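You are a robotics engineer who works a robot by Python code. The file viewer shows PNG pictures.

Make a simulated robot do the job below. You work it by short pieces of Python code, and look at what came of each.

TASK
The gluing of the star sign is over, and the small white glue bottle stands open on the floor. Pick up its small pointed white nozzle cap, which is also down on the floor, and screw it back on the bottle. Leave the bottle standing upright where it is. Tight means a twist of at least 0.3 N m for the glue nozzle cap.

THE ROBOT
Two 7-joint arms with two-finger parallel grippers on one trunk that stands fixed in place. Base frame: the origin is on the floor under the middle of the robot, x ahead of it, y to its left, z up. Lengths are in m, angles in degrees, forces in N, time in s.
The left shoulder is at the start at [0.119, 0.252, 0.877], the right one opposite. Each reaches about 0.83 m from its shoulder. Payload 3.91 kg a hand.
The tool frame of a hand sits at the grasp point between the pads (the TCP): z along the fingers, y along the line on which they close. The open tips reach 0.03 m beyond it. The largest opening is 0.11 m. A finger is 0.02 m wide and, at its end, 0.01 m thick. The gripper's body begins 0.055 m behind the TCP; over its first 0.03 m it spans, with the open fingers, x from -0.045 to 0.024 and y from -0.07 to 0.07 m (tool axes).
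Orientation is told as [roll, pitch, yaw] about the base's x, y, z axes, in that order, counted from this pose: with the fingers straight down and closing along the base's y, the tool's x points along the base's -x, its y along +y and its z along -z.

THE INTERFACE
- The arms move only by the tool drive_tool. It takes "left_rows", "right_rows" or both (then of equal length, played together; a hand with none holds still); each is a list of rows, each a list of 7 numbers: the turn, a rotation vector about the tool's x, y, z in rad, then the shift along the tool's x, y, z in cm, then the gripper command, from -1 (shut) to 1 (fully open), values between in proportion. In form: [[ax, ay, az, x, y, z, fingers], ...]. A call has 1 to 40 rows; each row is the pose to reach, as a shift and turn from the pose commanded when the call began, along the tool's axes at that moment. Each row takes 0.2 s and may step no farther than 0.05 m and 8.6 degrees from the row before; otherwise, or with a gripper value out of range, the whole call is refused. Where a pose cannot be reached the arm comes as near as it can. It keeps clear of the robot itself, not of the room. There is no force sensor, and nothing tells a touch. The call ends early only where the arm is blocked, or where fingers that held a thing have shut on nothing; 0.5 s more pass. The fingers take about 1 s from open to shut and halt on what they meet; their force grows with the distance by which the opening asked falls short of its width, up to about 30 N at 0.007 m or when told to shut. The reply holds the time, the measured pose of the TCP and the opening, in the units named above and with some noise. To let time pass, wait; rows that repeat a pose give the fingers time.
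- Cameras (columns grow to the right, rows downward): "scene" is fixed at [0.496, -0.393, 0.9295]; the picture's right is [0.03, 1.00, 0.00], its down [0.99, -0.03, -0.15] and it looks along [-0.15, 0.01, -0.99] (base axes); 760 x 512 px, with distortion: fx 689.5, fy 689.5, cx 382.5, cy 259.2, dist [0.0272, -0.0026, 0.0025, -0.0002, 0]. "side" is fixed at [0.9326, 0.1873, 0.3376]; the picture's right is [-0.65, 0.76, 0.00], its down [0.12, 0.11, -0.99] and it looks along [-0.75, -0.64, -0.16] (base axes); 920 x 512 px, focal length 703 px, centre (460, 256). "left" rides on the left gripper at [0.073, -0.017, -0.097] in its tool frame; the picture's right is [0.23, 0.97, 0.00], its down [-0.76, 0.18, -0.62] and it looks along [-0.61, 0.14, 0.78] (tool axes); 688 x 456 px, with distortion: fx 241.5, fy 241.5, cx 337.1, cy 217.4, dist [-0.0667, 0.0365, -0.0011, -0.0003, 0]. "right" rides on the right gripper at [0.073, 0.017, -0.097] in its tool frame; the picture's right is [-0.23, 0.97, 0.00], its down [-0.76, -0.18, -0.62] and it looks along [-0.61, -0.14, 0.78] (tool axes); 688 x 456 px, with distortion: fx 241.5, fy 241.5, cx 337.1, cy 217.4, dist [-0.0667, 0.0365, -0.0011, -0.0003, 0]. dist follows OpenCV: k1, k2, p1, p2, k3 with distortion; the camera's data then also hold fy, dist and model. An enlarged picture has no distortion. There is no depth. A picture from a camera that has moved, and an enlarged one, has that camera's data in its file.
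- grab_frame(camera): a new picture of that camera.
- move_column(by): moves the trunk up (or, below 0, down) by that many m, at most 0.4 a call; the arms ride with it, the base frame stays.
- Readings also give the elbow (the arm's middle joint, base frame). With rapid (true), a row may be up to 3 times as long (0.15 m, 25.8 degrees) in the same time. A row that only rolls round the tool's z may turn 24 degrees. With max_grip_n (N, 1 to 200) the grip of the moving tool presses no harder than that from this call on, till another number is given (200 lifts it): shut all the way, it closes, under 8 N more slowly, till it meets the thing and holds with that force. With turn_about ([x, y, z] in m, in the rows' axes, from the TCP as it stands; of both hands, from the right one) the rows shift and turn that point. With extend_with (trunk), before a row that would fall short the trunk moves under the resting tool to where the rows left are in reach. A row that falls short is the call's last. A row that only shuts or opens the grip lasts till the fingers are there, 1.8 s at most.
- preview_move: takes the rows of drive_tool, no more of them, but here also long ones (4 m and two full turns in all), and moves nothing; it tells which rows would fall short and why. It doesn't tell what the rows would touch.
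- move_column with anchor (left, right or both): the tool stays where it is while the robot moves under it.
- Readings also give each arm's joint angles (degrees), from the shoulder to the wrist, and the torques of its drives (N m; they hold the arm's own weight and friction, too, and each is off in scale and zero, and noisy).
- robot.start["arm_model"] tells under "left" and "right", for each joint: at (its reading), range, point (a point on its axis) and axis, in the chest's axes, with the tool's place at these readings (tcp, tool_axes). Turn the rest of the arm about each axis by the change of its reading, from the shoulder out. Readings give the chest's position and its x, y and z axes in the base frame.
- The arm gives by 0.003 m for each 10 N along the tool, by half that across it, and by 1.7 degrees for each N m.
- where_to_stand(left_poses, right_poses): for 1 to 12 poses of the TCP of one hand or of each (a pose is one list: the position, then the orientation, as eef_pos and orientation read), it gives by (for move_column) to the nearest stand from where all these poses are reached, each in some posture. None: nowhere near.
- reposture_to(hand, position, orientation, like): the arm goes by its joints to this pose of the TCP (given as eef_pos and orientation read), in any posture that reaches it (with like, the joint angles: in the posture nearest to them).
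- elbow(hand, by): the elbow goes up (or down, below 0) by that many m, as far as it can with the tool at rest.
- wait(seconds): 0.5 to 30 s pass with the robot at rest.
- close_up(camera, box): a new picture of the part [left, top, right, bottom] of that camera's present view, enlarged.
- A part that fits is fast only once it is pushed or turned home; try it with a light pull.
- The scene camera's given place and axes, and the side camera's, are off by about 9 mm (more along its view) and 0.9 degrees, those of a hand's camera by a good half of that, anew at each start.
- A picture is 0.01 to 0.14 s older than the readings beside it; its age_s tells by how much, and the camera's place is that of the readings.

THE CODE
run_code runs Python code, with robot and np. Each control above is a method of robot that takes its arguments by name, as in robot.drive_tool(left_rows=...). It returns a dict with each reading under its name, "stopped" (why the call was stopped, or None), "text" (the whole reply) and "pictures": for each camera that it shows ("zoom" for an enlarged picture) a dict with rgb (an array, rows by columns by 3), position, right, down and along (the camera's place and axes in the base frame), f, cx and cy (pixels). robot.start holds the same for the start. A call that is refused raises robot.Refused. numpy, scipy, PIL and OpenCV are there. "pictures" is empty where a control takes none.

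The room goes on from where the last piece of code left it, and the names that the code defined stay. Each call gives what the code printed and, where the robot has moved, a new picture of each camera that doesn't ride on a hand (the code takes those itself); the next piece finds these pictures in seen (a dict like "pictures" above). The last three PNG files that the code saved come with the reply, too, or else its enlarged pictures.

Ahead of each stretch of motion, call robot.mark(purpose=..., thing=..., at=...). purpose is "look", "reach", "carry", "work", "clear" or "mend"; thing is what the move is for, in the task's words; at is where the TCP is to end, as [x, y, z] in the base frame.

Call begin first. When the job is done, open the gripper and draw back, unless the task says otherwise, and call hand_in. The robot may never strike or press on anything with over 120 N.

Request:
begin()

```text
The code runs in /workdir/runs/start0.
time: 0.0
left_eef_pos: [0.2948, -0.053, 0.3427]
left_orientation: [0.0, 0.1, 0.0]
left_finger_gap: 0.11
left_joint angles: [35.2, -8.0, -49.8, 90.9, -10.7, -92.3, 49.0]
left_joint torques: [3.28, -7.0, -1.69, 7.88, -0.04, -0.03, 0.01]
left_elbow: [0.0951, 0.1846, 0.5467]
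right_eef_pos: [0.3243, -0.3839, 0.2905]
right_orientation: [0.0, 0.0, 0.0]
right_finger_gap: 0.1099
right_joint angles: [20.6, 21.3, 2.7, 98.0, 21.3, -76.7, 0.4]
right_joint torques: [2.18, 5.35, 2.92, 5.57, -0.04, -0.05, 0.02]
right_elbow: [0.0305, -0.3749, 0.5788]
trunk travel left (down, up): [-0.142, 0.373]
chest position: [0.1036, -0.0003, 0.8896]
chest axes: [[0.7376, -0.0002, -0.6752], [0.0002, 1.0, 0.0], [0.6752, -0.0001, 0.7376]]
at 0 s; pictures: scene, side
```

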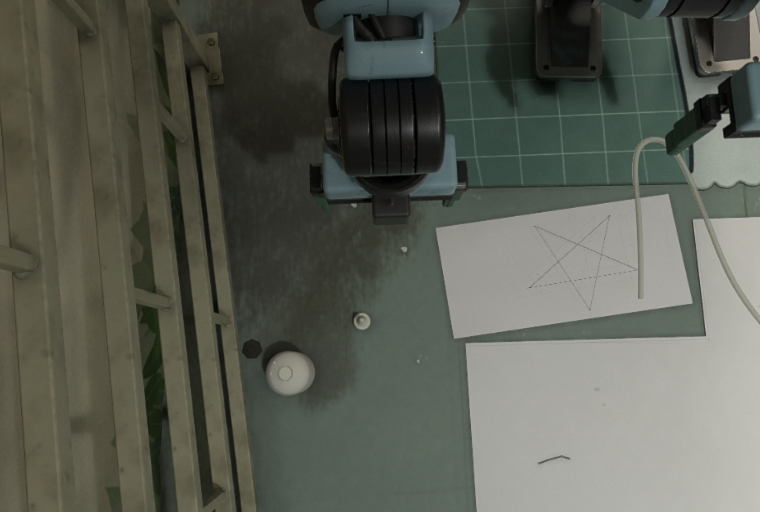

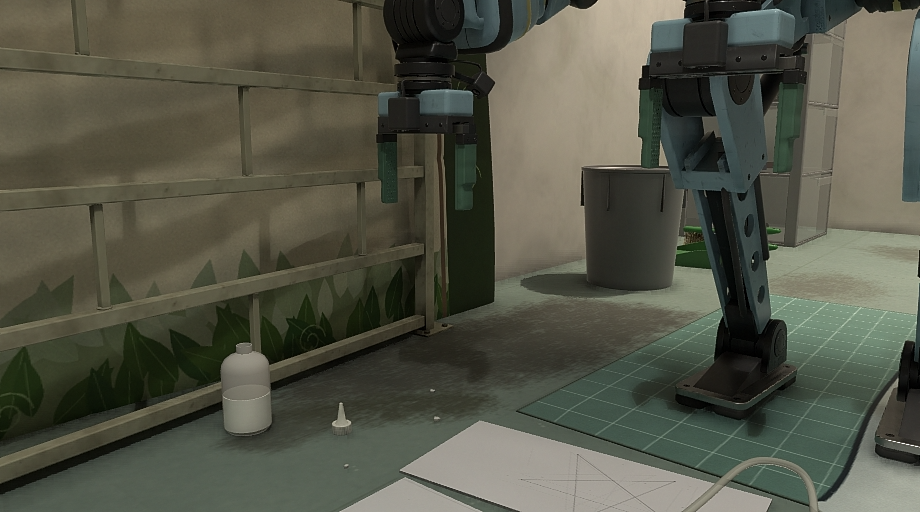

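```python
from PIL import Image
import json
print(robot.start.keys())
print(robot.start['text'])
print(json.dumps(robot.start['arm_model'],default=lambda o: np.asarray(o).tolist()))
for k,v in robot.start['pictures'].items():
    print(k,{a:b for a,b in v.items() if a!='rgb'})
z1=robot.close_up(camera='scene',box=[240,290,400,410])
z2=robot.close_up(camera='side',box=[200,325,380,450])
for z in (z1,z2):
    print({a:b for a,b in z['pictures']['zoom'].items() if a!='rgb'}, z['pictures']['zoom']['rgb'].shape)
```

```text
dict_keys(['stopped', 'text', 'time', 'left_eef_pos', 'left_orientation', 'left_finger_gap', 'left_joint angles', 'left_joint torques', 'left_elbow', 'right_eef_pos', 'right_orientation', 'right_finger_gap', 'right_joint angles', 'right_joint torques', 'right_elbow', 'trunk travel left (down, up)', 'chest position', 'chest axes', 'pictures', 'arm_model'])
time: 0.0
left_eef_pos: [0.2948, -0.053, 0.3427]
left_orientation: [0.0, 0.1, 0.0]
left_finger_gap: 0.11
left_joint angles: [35.2, -8.0, -49.8, 90.9, -10.7, -92.3, 49.0]
left_joint torques: [3.28, -7.0, -1.69, 7.88, -0.04, -0.03, 0.01]
left_elbow: [0.0951, 0.1846, 0.5467]
right_eef_pos: [0.3243, -0.3839, 0.2905]
right_orientation: [0.0, 0.0, 0.0]
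right_finger_gap: 0.1099
right_joint angles: [20.6, 21.3, 2.7, 98.0, 21.3, -76.7, 0.4]
right_joint torques: [2.18, 5.35, 2.92, 5.57, -0.04, -0.05, 0.02]
right_elbow: [0.0305, -0.3749, 0.5788]
trunk travel left (down, up): [-0.142, 0.373]
chest position: [0.1036, -0.0003, 0.8896]
chest axes: [[0.7376, -0.0002, -0.6752], [0.0002, 1.0, 0.0], [0.6752, -0.0001, 0.7376]]
{"left": {"at": [35.17, -7.97, -49.8, 90.95, -10.72, -92.26, 48.98], "range": [[-66.0, 170.0], [-23.0, 147.0], [-147.0, 147.0], [2.0, 144.0], [-164.0, 164.0], [-115.0, 115.0], [-172.0, 172.0]], "point": [[0.02, 0.182, 0.0], [0.02, 0.252, 0.0], [0.0769, 0.2382, -0.0808], [0.2238, 0.1832, -0.2557], [0.2861, 0.1045, -0.2334], [0.3816, -0.053, -0.1348], [0.4187, -0.053, -0.1754]], "axis": [[0.0, -1.0, 0.0], [0.8175, 0.0, 0.5759], [-0.5704, 0.1386, 0.8096], [-0.6759, -0.6392, -0.3668], [-0.4572, 0.754, -0.4717], [-0.5566, -0.6562, -0.5095], [-0.6751, -0.0002, 0.7377]], "slides": [false, false, false, false, false, false, false], "tcp": [0.5099, -0.053, -0.275], "tool_axes": [[-0.7377, 0.0002, -0.6751], [0.0, 1.0, 0.0002], [0.6751, 0.0002, -0.7377]]}, "right": {"at": [20.64, 21.32, 2.73, 98.04, 21.34, -76.65, 0.4], "range": [[-66.0, 170.0], [-23.0, 147.0], [-147.0, 147.0], [2.0, 144.0], [-164.0, 164.0], [-115.0, 115.0], [-172.0, 172.0]], "point": [[0.02, -0.182, 0.0], [0.02, -0.252, 0.0], [0.0528, -0.2883, -0.087], [0.1571, -0.3743, -0.2791], [0.2567, -0.3846, -0.2556], [0.4392, -0.3832, -0.1539], [0.4763, -0.3832, -0.1945]], "axis": [[0.0, -1.0, 0.0], [-0.9358, 0.0, -0.3525], [0.3284, -0.3635, -0.8718], [-0.1726, -0.9305, 0.323], [0.8735, 0.0069, 0.4867], [0.0048, -1.0, 0.0055], [0.6753, -0.0008, -0.7376]], "slides": [false, false, false, false, false, false, false], "tcp": [0.5675, -0.3833, -0.2941], "tool_axes":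 [[-0.7376, -0.0002, -0.6753], [0.0004, 1.0, -0.0007], [0.6753, -0.0008, -0.7376]]}}
scene {'position': array([ 0.496 , -0.393 ,  0.9295]), 'right': array([0.0343, 0.9994, 0.    ]), 'down': array([ 0.9874, -0.0339, -0.1548]), 'along': array([-0.1547,  0.0053, -0.9879]), 'f': 689.5, 'cx': 382.5, 'cy': 259.2, 'fy': 689.5, 'dist': array([ 0.0272, -0.0026,  0.0025, -0.0002,  0.    ]), 'model': 'radial', 'age_s': 0.08}
right {'position': array([ 0.2497, -0.3671,  0.3857]), 'right': array([ 2.276e-01,  9.737e-01, -6.000e-04]), 'down': array([ 0.7623, -0.1777,  0.6224]), 'along': array([ 0.6059, -0.1422, -0.7827]), 'f': 241.5, 'cx': 337.1, 'cy': 217.4, 'fy': 241.5, 'dist': array([-0.0667,  0.0365, -0.0011, -0.0003,  0.    ]), 'model': 'radial', 'age_s': 0.102}
left {'position': array([ 0.2209, -0.0696,  0.44  ]), 'right': array([-2.263e-01,  9.740e-01,  9.000e-04]), 'down': array([0.7619, 0.1764, 0.6232]), 'along': array([ 0.607 ,  0.1417, -0.782 ]), 'f': 241.5, 'cx': 337.1, 'cy': 217.4, 'fy': 241.5, 'dist': array([-0.0667,  0.0365, -0.0011, -0.0003,  0.    ]), 'model': 'radial', 'age_s': 0.092}
side {'position': array([0.9326, 0.1873, 0.3376]), 'right': array([-0.6517,  0.7585,  0.    ]), 'down': array([ 0.1238,  0.1063, -0.9866]), 'along': array([-0.7483, -0.6429, -0.1632]), 'f': 703.4, 'cx': 460.0, 'cy': 256.0, 'age_s': 0.077}
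{'position': array([ 0.496 , -0.393 ,  0.9295]), 'right': array([0.0343, 0.9994, 0.    ]), 'down': array([ 0.9874, -0.0339, -0.1548]), 'along': array([-0.1547,  0.0053, -0.9879]), 'f': 2942.3, 'cx': 646.0, 'cy': -130.9, 'age_s': 0.08} (511, 760, 3)
{'position': array([0.9326, 0.1873, 0.3376]), 'right': array([-0.6517,  0.7585,  0.    ]), 'down': array([ 0.1238,  0.1063, -0.9866]), 'along': array([-0.7483, -0.6429, -0.1632]), 'f': 2880.9, 'cx': 1156.3, 'cy': -282.6, 'age_s': 0.077} (512, 920, 3)
at 0 s; pictures: 002_zoom.png, 003_zoom.png
```

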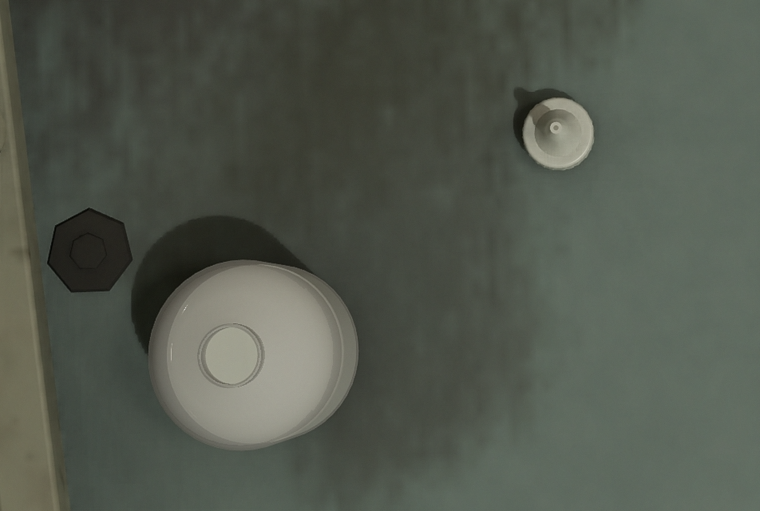

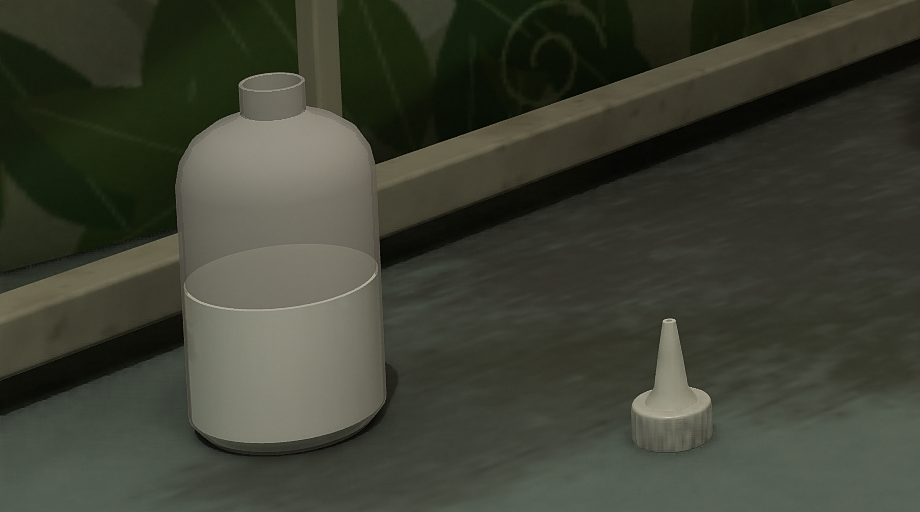

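```python
import cv2
def ray(p,u,v):
    if 'dist' in p:
        K=np.array([[p['f'],0,p['cx']],[0,p.get('fy',p['f']),p['cy']],[0,0,1]])
        x,y=cv2.undistortPoints(np.array([[[u,v]]],float),K,np.array(p['dist']))[0,0]
    else:
        x,y=(u-p['cx'])/p['f'],(v-p['cy'])/p['f']
    d=x*np.array(p['right'])+y*np.array(p['down'])+np.array(p['along'])
    return np.array(p['position']),d/np.linalg.norm(d)
def onz(p,u,v,z):
    o,d=ray(p,u,v); return o+d*(z-o[2])/d[2]
def tri(*rs):
    A=np.zeros((3,3));b=np.zeros(3)
    for o,d in rs:
        M=np.eye(3)-np.outer(d,d);A+=M;b+=M@o
    X=np.linalg.solve(A,b)
    return X,[np.linalg.norm(np.cross(X-o,d)) for o,d in rs]
def proj(p,X):
    X=np.atleast_2d(X)-p['position']
    c=np.stack([X@p['right'],X@p['down'],X@p['along']],1)
    K=np.array([[p['f'],0,p['cx']],[0,p.get('fy',p['f']),p['cy']],[0,0,1]])
    return cv2.projectPoints(c,np.zeros(3),np.zeros(3),K,np.array(p.get('dist',np.zeros(5)),float))[0][:,0]
np.set_printoptions(precision=4,suppress=True)
A=z1['pictures']['zoom'];B=z2['pictures']['zoom']
print('mouth',tri(ray(A,231,355),ray(B,272,82)))
print('tip',tri(ray(A,555,128),ray(B,669.5,320.5)))
print('cap shoulder',tri(ray(A,558,132.5),ray(B,671.5,403)))
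print('cap base side',onz(B,672.5,438,0), 'bottle base',onz(B,288,418,0))
r=robot.grab_frame(camera='right');l=robot.grab_frame(camera='left')
R0=r['pictures']['right'];L0=l['pictures']['left']
Image.fromarray(R0['rgb']).resize((1376,912)).save('r.png');Image.fromarray(L0['rgb']).resize((1376,912)).save('l.png')
```

```text
mouth (array([ 0.5004, -0.509 ,  0.1045]), [np.float64(0.0018204216082772077), np.float64(0.0018204216082770446)])
tip (array([ 0.4355, -0.4191,  0.0379]), [np.float64(0.0010168254752274419), np.float64(0.0010168254752275013)])
cap shoulder (array([ 0.4354, -0.419 ,  0.0134]), [np.float64(0.0012311811643284224), np.float64(0.0012311811643284625)])
cap base side [ 0.432  -0.4251  0.    ] bottle base [ 0.4956 -0.5209  0.    ]
at 0 s; pictures: r.png, l.png
```

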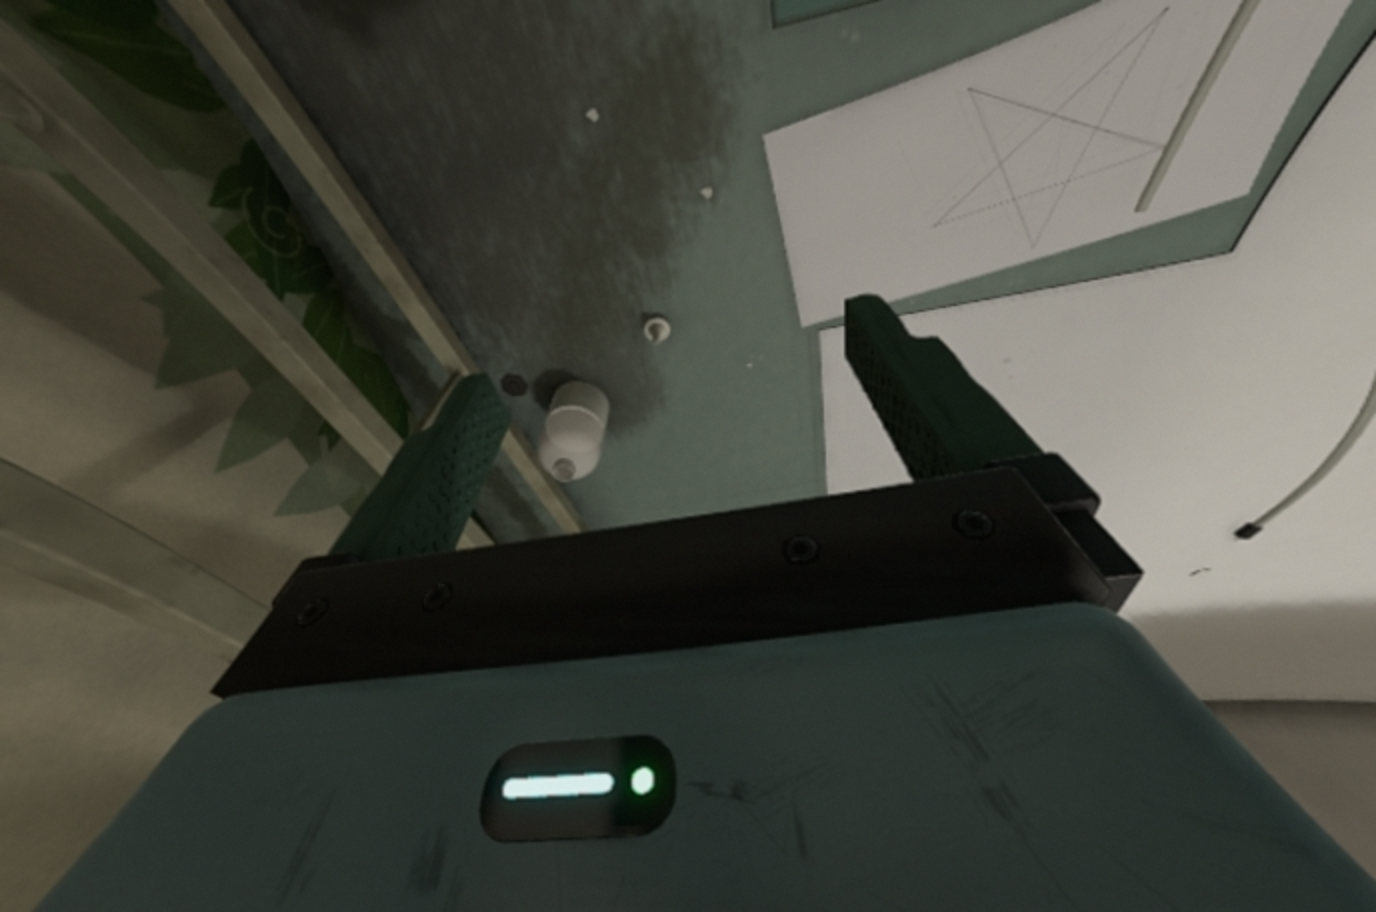

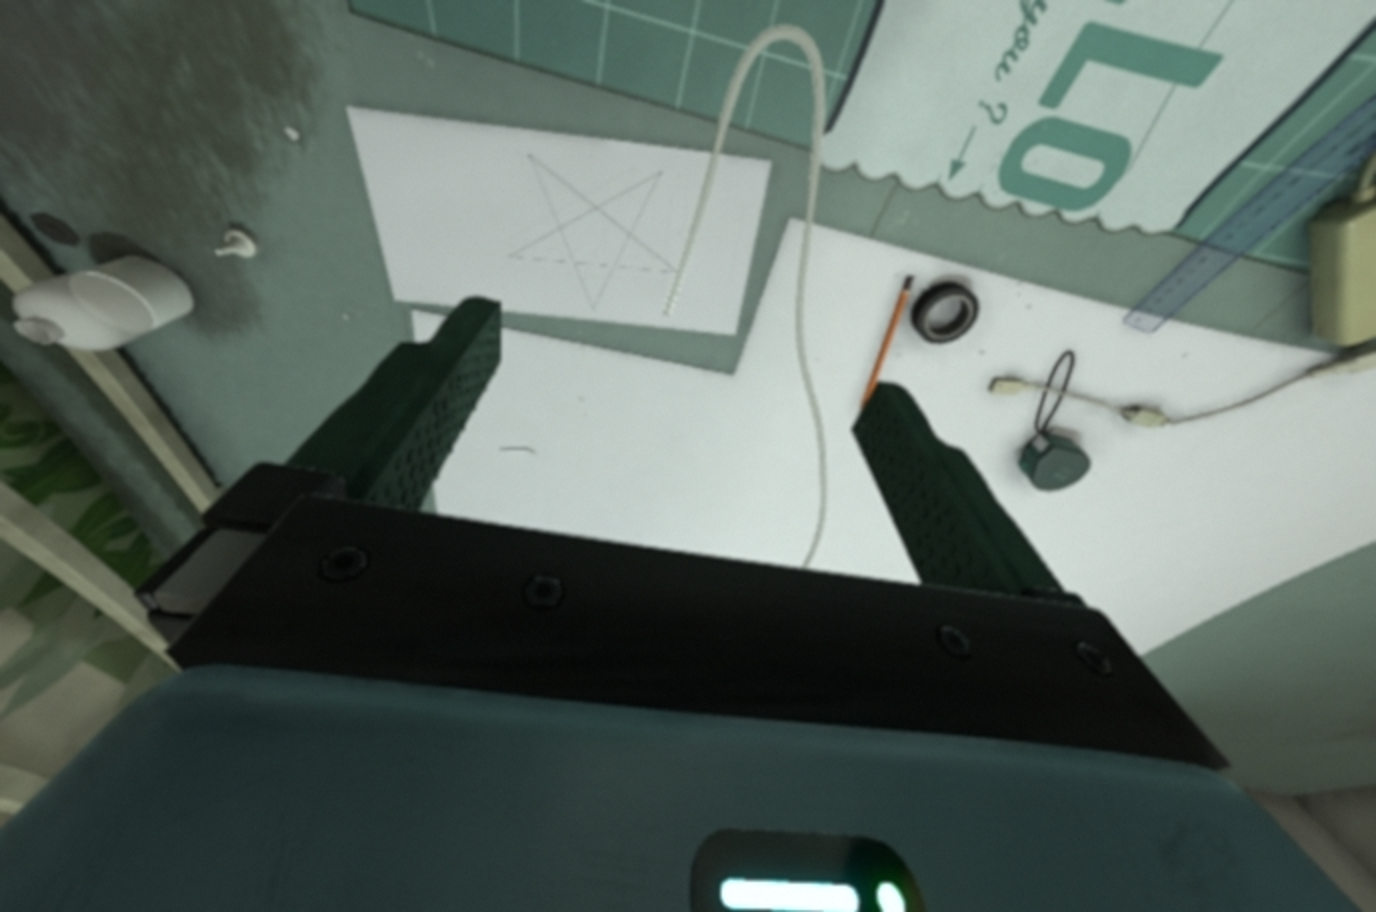

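```python
for o in ([0,0,0],[-60,0,0],[-45,0,20]):
    print(o, robot.where_to_stand(left_poses=[[0.5,-0.51,0.06]+o])['text'])
print(robot.where_to_stand(right_poses=[[0.435,-0.42,0.03,0,0,0],[0.5,-0.51,0.13,0,0,0],[0.5,-0.51,0.17,0,0,0]])['text'])
S0=robot.grab_frame(camera='scene')['pictures']['scene'];D0=robot.grab_frame(camera='side')['pictures']['side']
Image.fromarray(S0['rgb']).resize((1520,1024),Image.LANCZOS).save('s.png');Image.fromarray(D0['rgb']).resize((1840,1024),Image.LANCZOS).save('d.png')
z=robot.close_up(camera='side',box=[300,20,640,220])['pictures']['zoom'];Image.fromarray(z['rgb']).save('h.png');H0=z
```

```text
[0, 0, 0] by: None
[-60, 0, 0] by: None
[-45, 0, 20] by: None
by: None
at 0 s; pictures: scene, side, s.png, d.png, h.png
```

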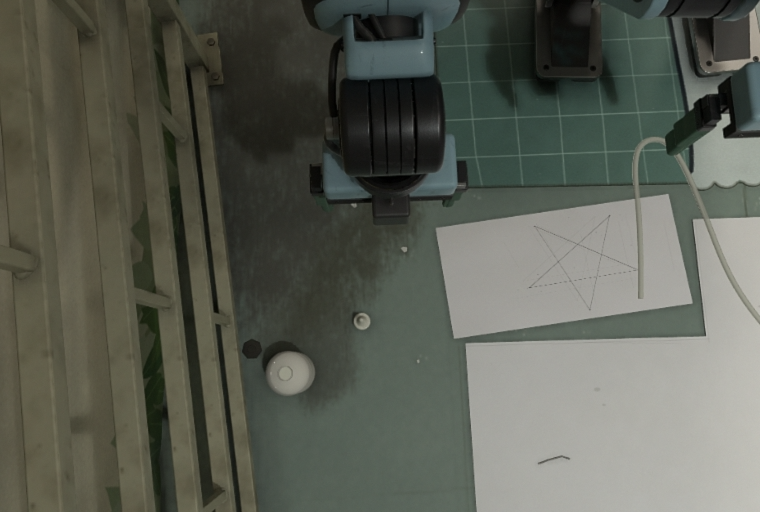

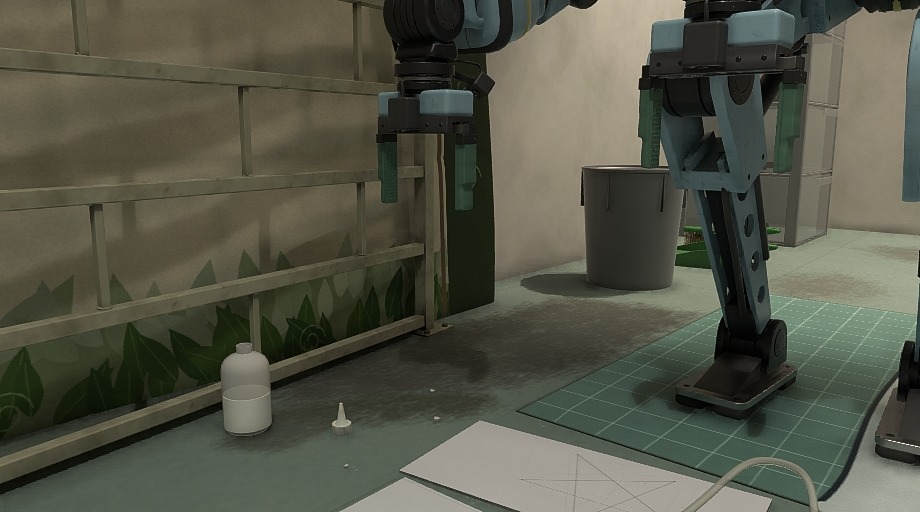

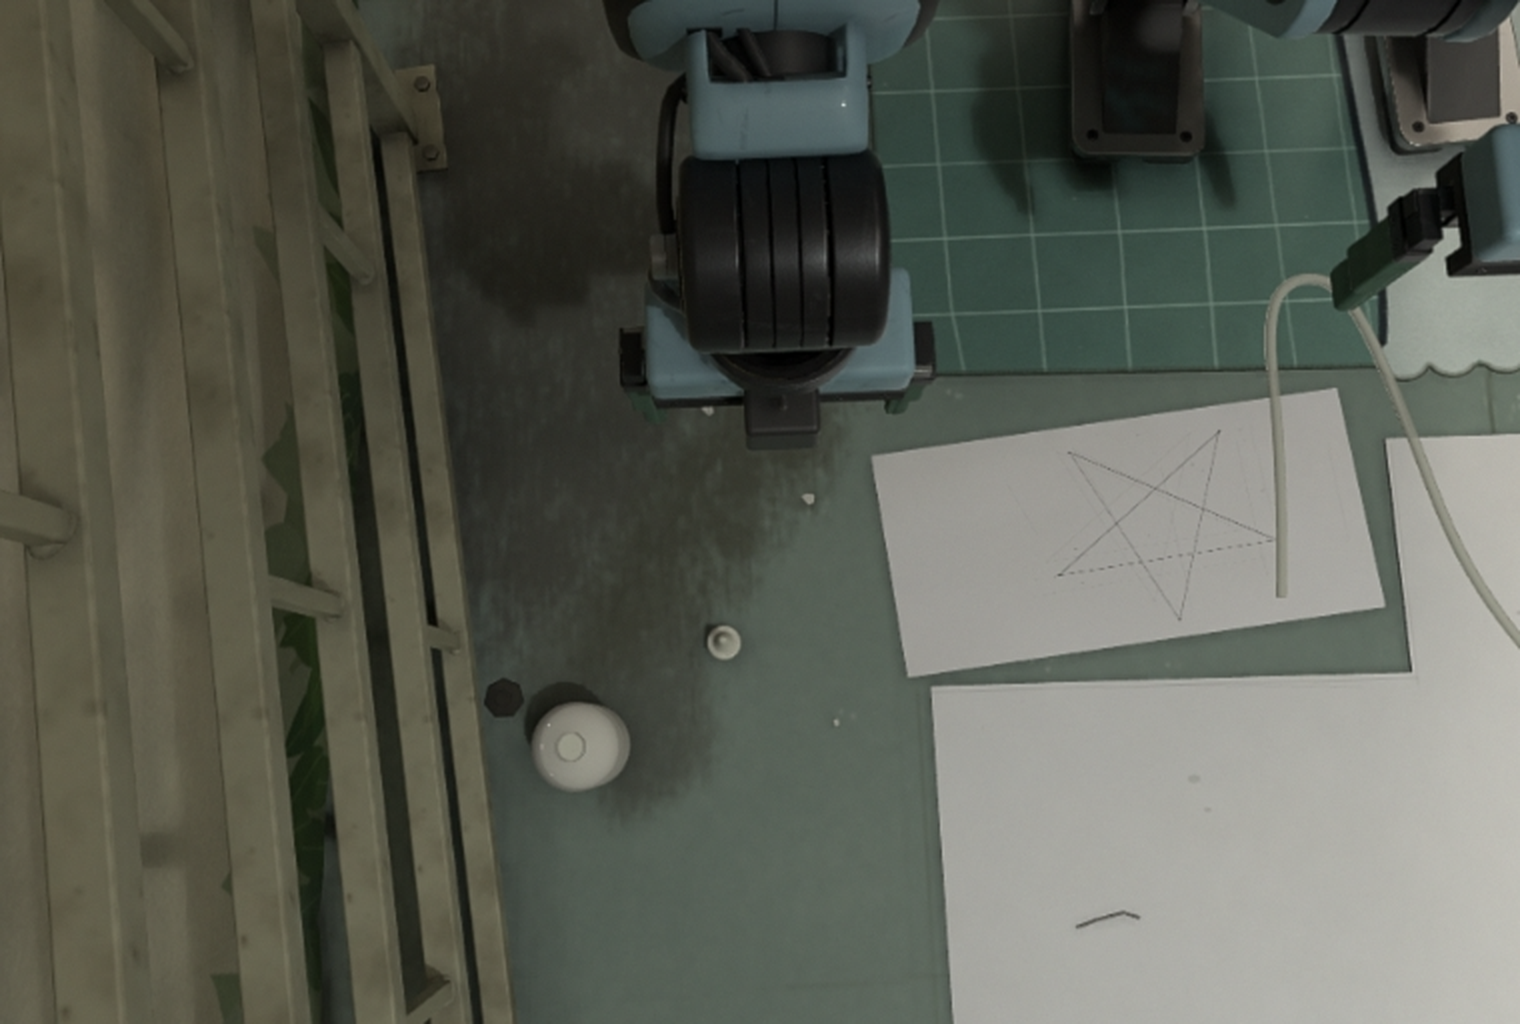

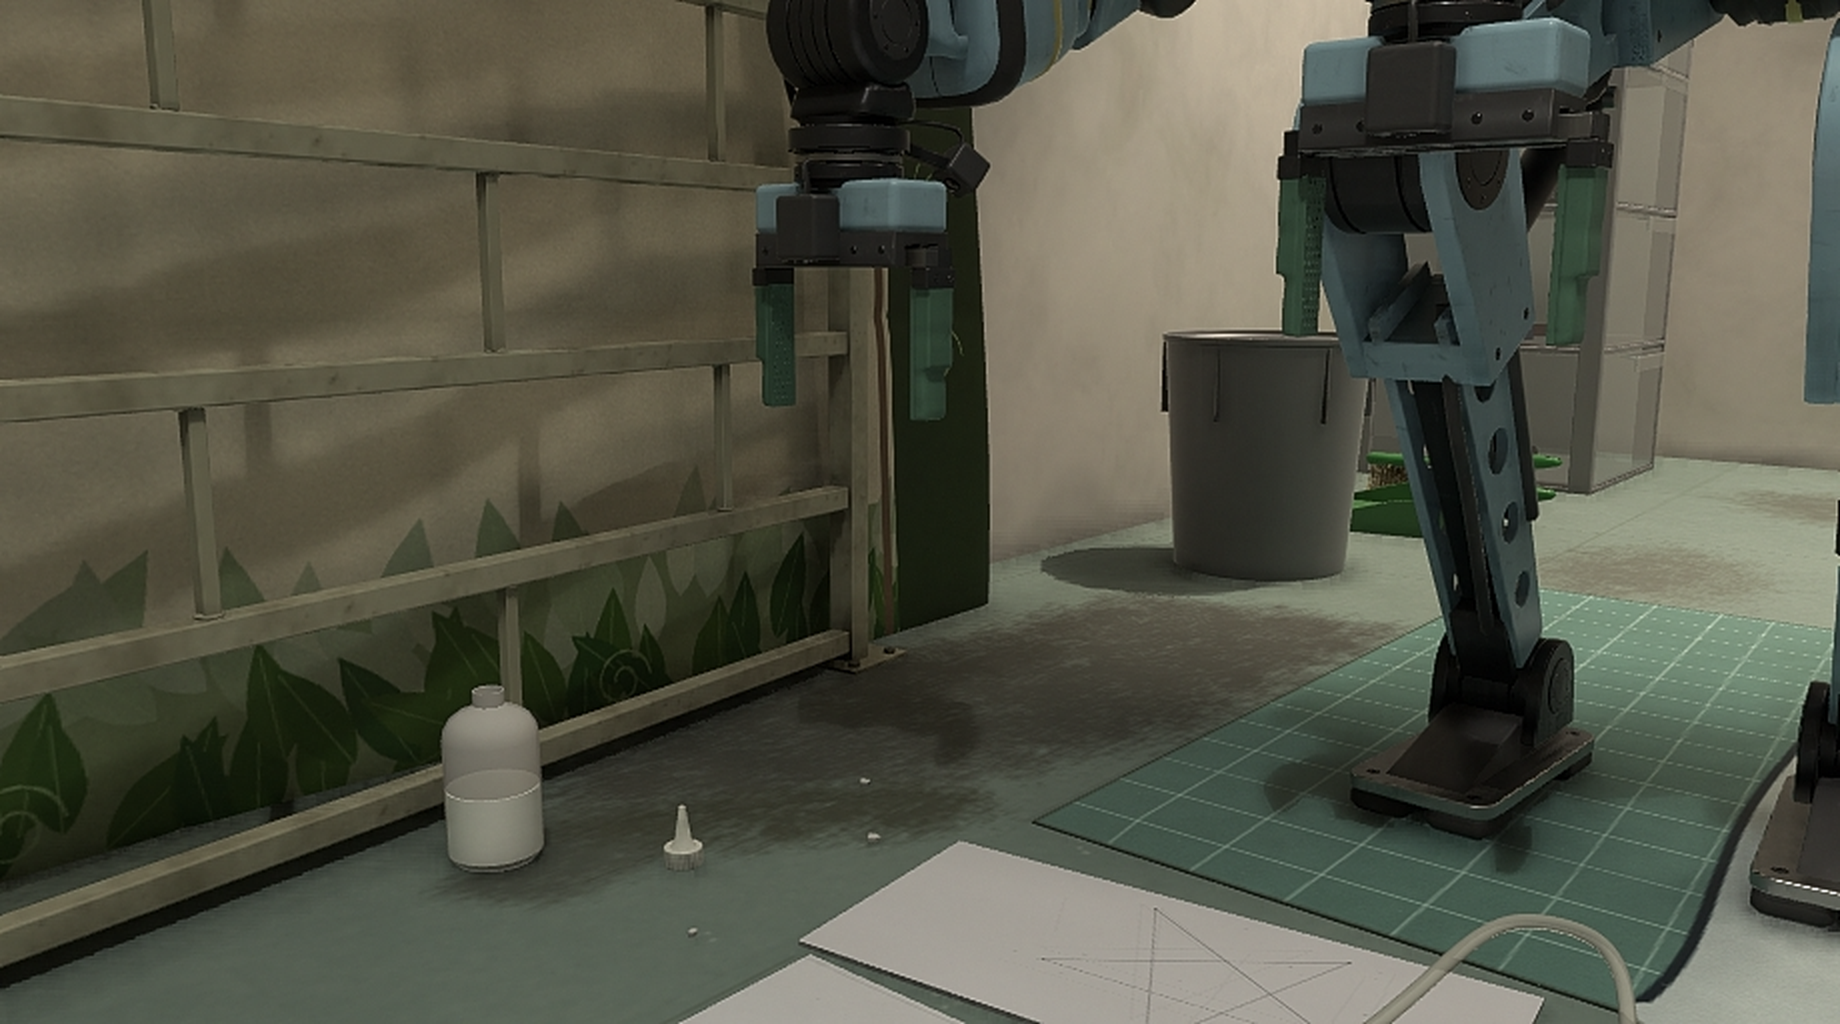

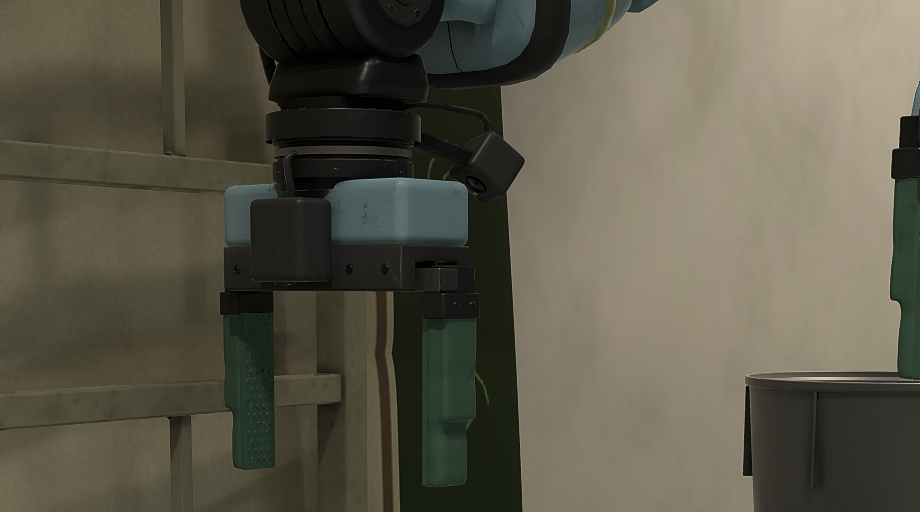

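```python
def ws(r=None,l=None):
    kw={}
    if r is not None: kw['right_poses']=r
    if l is not None: kw['left_poses']=l
    return robot.where_to_stand(**kw).get('by')
for p in ([0.435,-0.42,0.03],[0.435,-0.42,0.05],[0.5,-0.51,0.125],[0.5,-0.51,0.17],[0.5,-0.51,0.08],[0.5,-0.51,0.05]):
    print(p,[ (o,ws([p+o])) for o in ([0,0,0],[-5,-5,0],[-10,-10,0],[0,-25,-40],[0,-45,-40])])
pts={'rail1 post':((446,648),(513,700)),'rail2 post a':((362,280),(726,509)),'rail3 post':((328,615),(493,351)),'rail4 post':((180,68),(717,160)),'bolt1':((431,152),(854,663)),'bolt2':((422,84),(888,650)),'rail2 post b':((440,990),(208,616)),
'paper1':((872,456),(961,841)),'paper2':((908,677),(799,942)),'paper3':((931,687),(810,955))}
for k,(a,b) in pts.items():
    print(k,tri(ray(S0,a[0]/2-.25,a[1]/2-.25),ray(D0,b[0]/2-.25,b[1]/2-.25)))
```

```text
[0.435, -0.42, 0.03] [([0, 0, 0], None), ([-5, -5, 0], None), ([-10, -10, 0], None), ([0, -25, -40], None), ([0, -45, -40], None)]
[0.435, -0.42, 0.05] [([0, 0, 0], None), ([-5, -5, 0], None), ([-10, -10, 0], -0.1), ([0, -25, -40], -0.1), ([0, -45, -40], None)]
[0.5, -0.51, 0.125] [([0, 0, 0], None), ([-5, -5, 0], None), ([-10, -10, 0], -0.1), ([0, -25, -40], -0.1), ([0, -45, -40], -0.1)]
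[0.5, -0.51, 0.17] [([0, 0, 0], -0.1), ([-5, -5, 0], -0.1), ([-10, -10, 0], -0.1), ([0, -25, -40], -0.1), ([0, -45, -40], -0.1)]
[0.5, -0.51, 0.08] [([0, 0, 0], None), ([-5, -5, 0], None), ([-10, -10, 0], None), ([0, -25, -40], None), ([0, -45, -40], None)]
[0.5, -0.51, 0.05] [([0, 0, 0], None), ([-5, -5, 0], None), ([-10, -10, 0], None), ([0, -25, -40], None), ([0, -45, -40], None)]
rail1 post (array([ 0.4353, -0.5898,  0.0677]), [np.float64(4.2240330464527916e-05), np.float64(4.224033046445403e-05)])
rail2 post a (array([ 0.228 , -0.6152,  0.1652]), [np.float64(0.0014004144660073868), np.float64(0.0014004144660074275)])
rail3 post (array([ 0.4346, -0.5927,  0.2935]), [np.float64(0.0006577955642417361), np.float64(0.0006577955642417398)])
rail4 post (array([ 0.2309, -0.6115,  0.4237]), [np.float64(0.000381993066130743), np.float64(0.00038199306613068227)])
bolt1 (array([ 0.0859, -0.6135,  0.015 ]), [np.float64(0.001124600563612497), np.float64(0.0011246005636126265)])
bolt2 (array([ 0.0353, -0.6199,  0.0151]), [np.float64(0.0012136563013051445), np.float64(0.0012136563013051532)])
rail2 post b (array([ 0.6253, -0.5718,  0.1612]), [np.float64(0.0024636052342836257), np.float64(0.002463605234283478)])
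paper1 (array([ 0.3109, -0.3143,  0.0064]), [np.float64(0.0005086055431042394), np.float64(0.0005086055431043)])
paper2 (array([ 0.4618, -0.2975,  0.0041]), [np.float64(0.0011533962528156836), np.float64(0.0011533962528158244)])
paper3 (array([ 0.4688, -0.2826,  0.0046]), [np.float64(0.0010824287086800557), np.float64(0.0010824287086801181)])
at 0 s; pictures: scene, side
```

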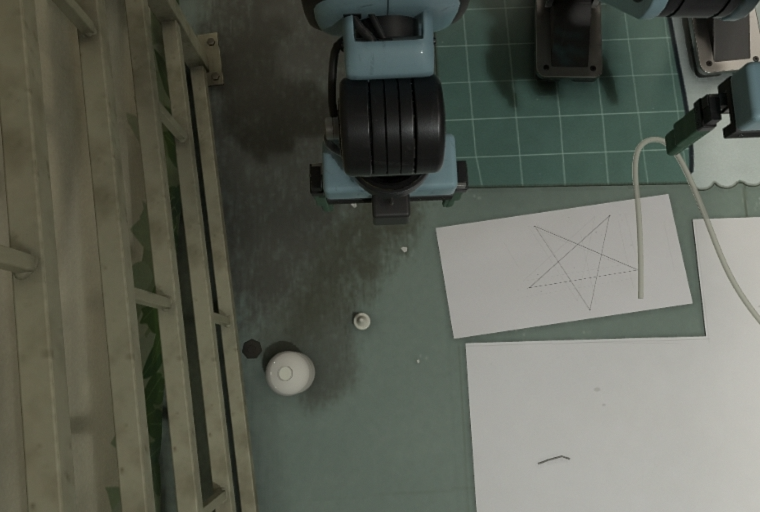

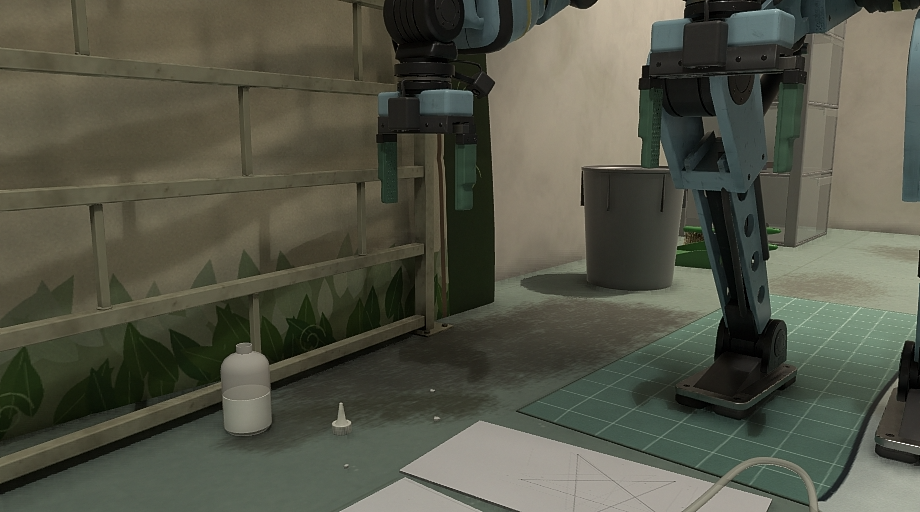

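```python
from scipy.spatial.transform import Rotation as Rot
R_DOWN=np.diag([-1.,1,-1])
def Rof(o): return Rot.from_euler('xyz',o,degrees=True).as_matrix()@R_DOWN
r=robot.grab_frame(camera='right');print(r.keys());print(r['text'])
for i in range(4):
    p=robot.grab_frame(camera='right')['pictures']['right'];print(p['position'],p['along'])
print('cable',tri(ray(S0,655,139),ray(L0,393,17)))
SZ={'scene':(760,512),'side':(920,512),'left':(688,456),'right':(688,456)}
def zoom(cam,X,k=6,full=None):
    full=full or robot.grab_frame(camera=cam)['pictures'][cam]
    u,v=proj(full,X)[0];W,H=SZ[cam];w,h=W/k,H/k
    l=min(max(u-w/2,0),W-w);t=min(max(v-h/2,0),H-h)
    return robot.close_up(camera=cam,box=[int(l),int(t),int(l+w),int(t+h)])['pictures']['zoom']
def crop(p,X,half=60,s=3):
    u,v=proj(p,X)[0];u0,v0=int(u-half),int(v-half)
    return Image.fromarray(p['rgb']).crop((u0,v0,u0+2*half,v0+2*half)).resize((2*half*s,2*half*s),Image.BICUBIC),(u0,v0)
cap=np.array([0.4355,-0.419,0.02]);mouth=np.array([0.5004,-0.509,0.1045])
V0={'cap':zoom('right',cap),'mouth':zoom('right',mouth)}
SD={'cap':zoom('side',cap),'mouth':zoom('side',mouth-[0,0,0.02]),'base':zoom('side',mouth-[0,0,0.075])}
SC={'cap':zoom('scene',cap),'mouth':zoom('scene',mouth)}
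Image.fromarray(np.hstack([V0['cap']['rgb'],V0['mouth']['rgb']])).save('a.png')
Image.fromarray(np.vstack([SD['cap']['rgb'],SD['mouth']['rgb']])).save('b.png')
Image.fromarray(np.hstack([SC['cap']['rgb'][:500],SC['mouth']['rgb'][:500]])).save('c.png')
for d in (V0,SD,SC):
    for k,v in d.items(): print(k,v['f'],v['rgb'].shape)
```

```text
dict_keys(['stopped', 'text', 'taken', 'pictures'])
taken
[ 0.2497 -0.3671  0.3857] [ 0.6059 -0.1422 -0.7827]
[ 0.2497 -0.3671  0.3857] [ 0.6059 -0.1422 -0.7827]
[ 0.2497 -0.3671  0.3857] [ 0.6059 -0.1422 -0.7827]
[ 0.2497 -0.3671  0.3857] [ 0.6059 -0.1422 -0.7827]
cable (array([ 0.1862,  0.0086, -0.0227]), [np.float64(0.0007726948630831403), np.float64(0.0007726948630831037)])
cap 1421.2 (452, 688, 3)
mouth 1415.3 (452, 688, 3)
cap 4201.9 (512, 920, 3)
mouth 4201.9 (512, 920, 3)
base 4229.3 (512, 920, 3)
cap 4101.8 (511, 760, 3)
mouth 4134.4 (511, 760, 3)
at 0 s; pictures: a.png, b.png, c.png
```

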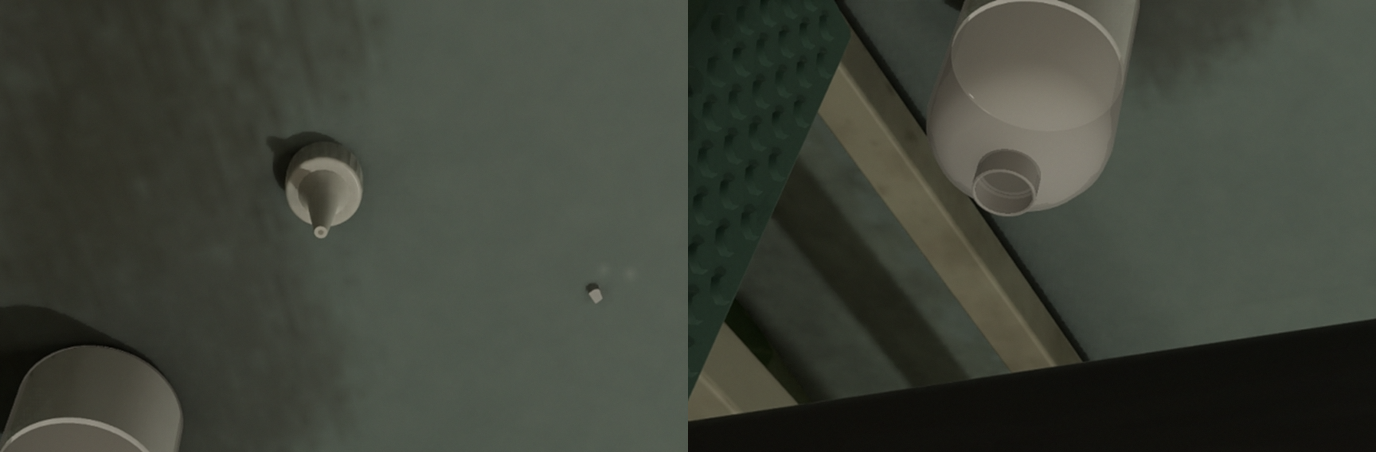

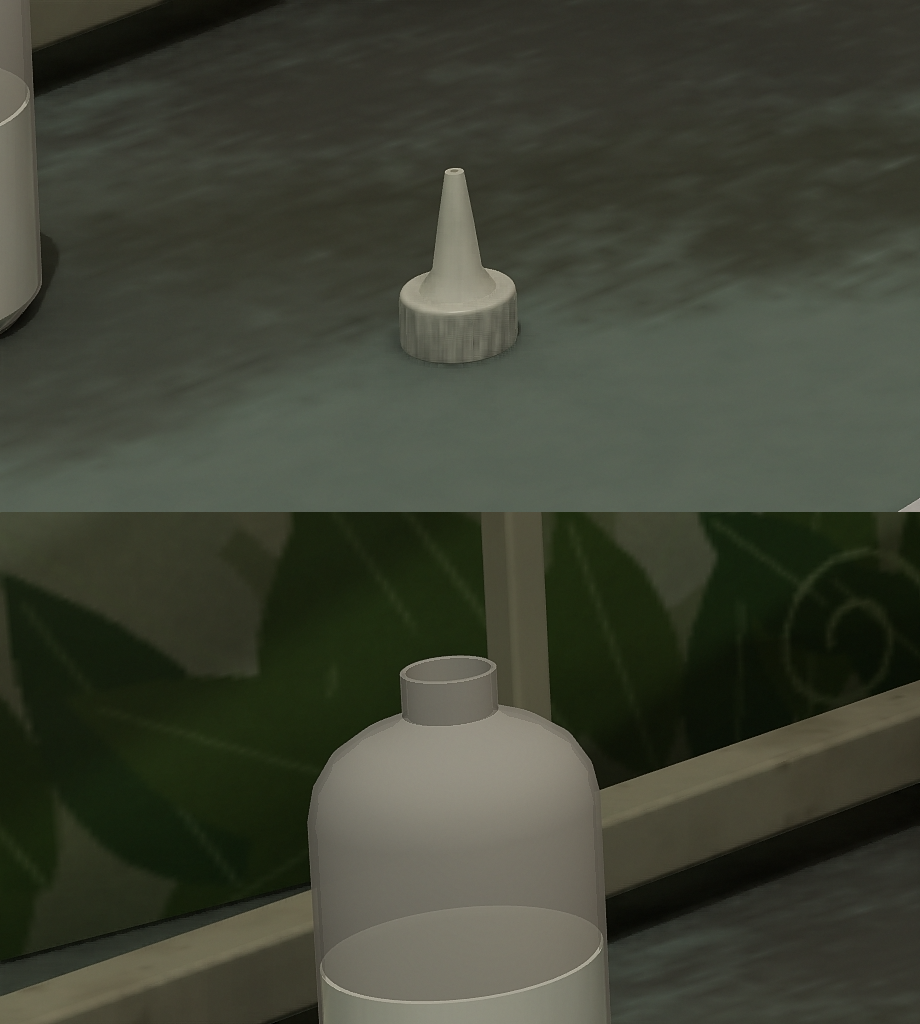

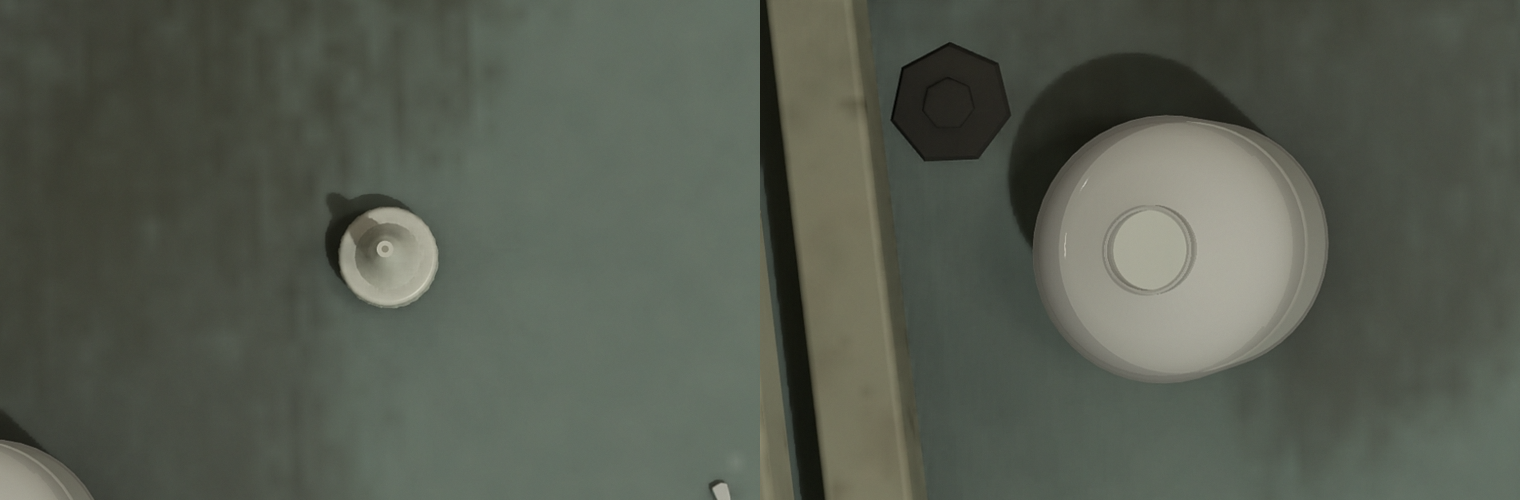

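```python
st=robot.start
P0=np.array(st['right_eef_pos']);Q0=Rof(st['right_orientation'])
V0['p1']=zoom('right',[0.3109,-0.3143,0.002]);V0['p2']=zoom('right',[0.465,-0.29,0.002])
V0['fa']=zoom('right',P0+Q0@[0,0.055,0.025],4);V0['fb']=zoom('right',P0+Q0@[0,-0.055,0.025],4)
SD['p1']=zoom('side',[0.3109,-0.3143,0.005]);SD['p2']=zoom('side',[0.465,-0.29,0.005])
SD['f0']=zoom('side',P0-[0,0,0.0])
SD['lf0']=zoom('side',np.array(st['left_eef_pos']),4)
SC['p1']=zoom('scene',[0.3109,-0.3143,0.005]);SC['p2']=zoom('scene',[0.465,-0.29,0.005])
def mont(ps,name,cols=2):
    W=max(p['rgb'].shape[1] for p in ps);H=max(p['rgb'].shape[0] for p in ps)
    W=int(np.ceil(W/100)*100);H=int(np.ceil(H/100)*100)
    rows=(len(ps)+cols-1)//cols
    im=Image.new('RGB',(W*cols,H*rows))
    for i,p in enumerate(ps): im.paste(Image.fromarray(p['rgb']),((i%cols)*W,(i//cols)*H))
    im.save(name);print(name,'cell',W,H)
mont([V0[k] for k in ('p1','p2','fa','fb')],'a.png')
mont([SD[k] for k in ('p1','p2','f0','lf0')],'b.png')
mont([SC[k] for k in ('p1','p2')],'c.png')
```

```text
a.png cell 700 500
b.png cell 1000 600
c.png cell 800 600
at 0 s; pictures: a.png, b.png, c.png
```

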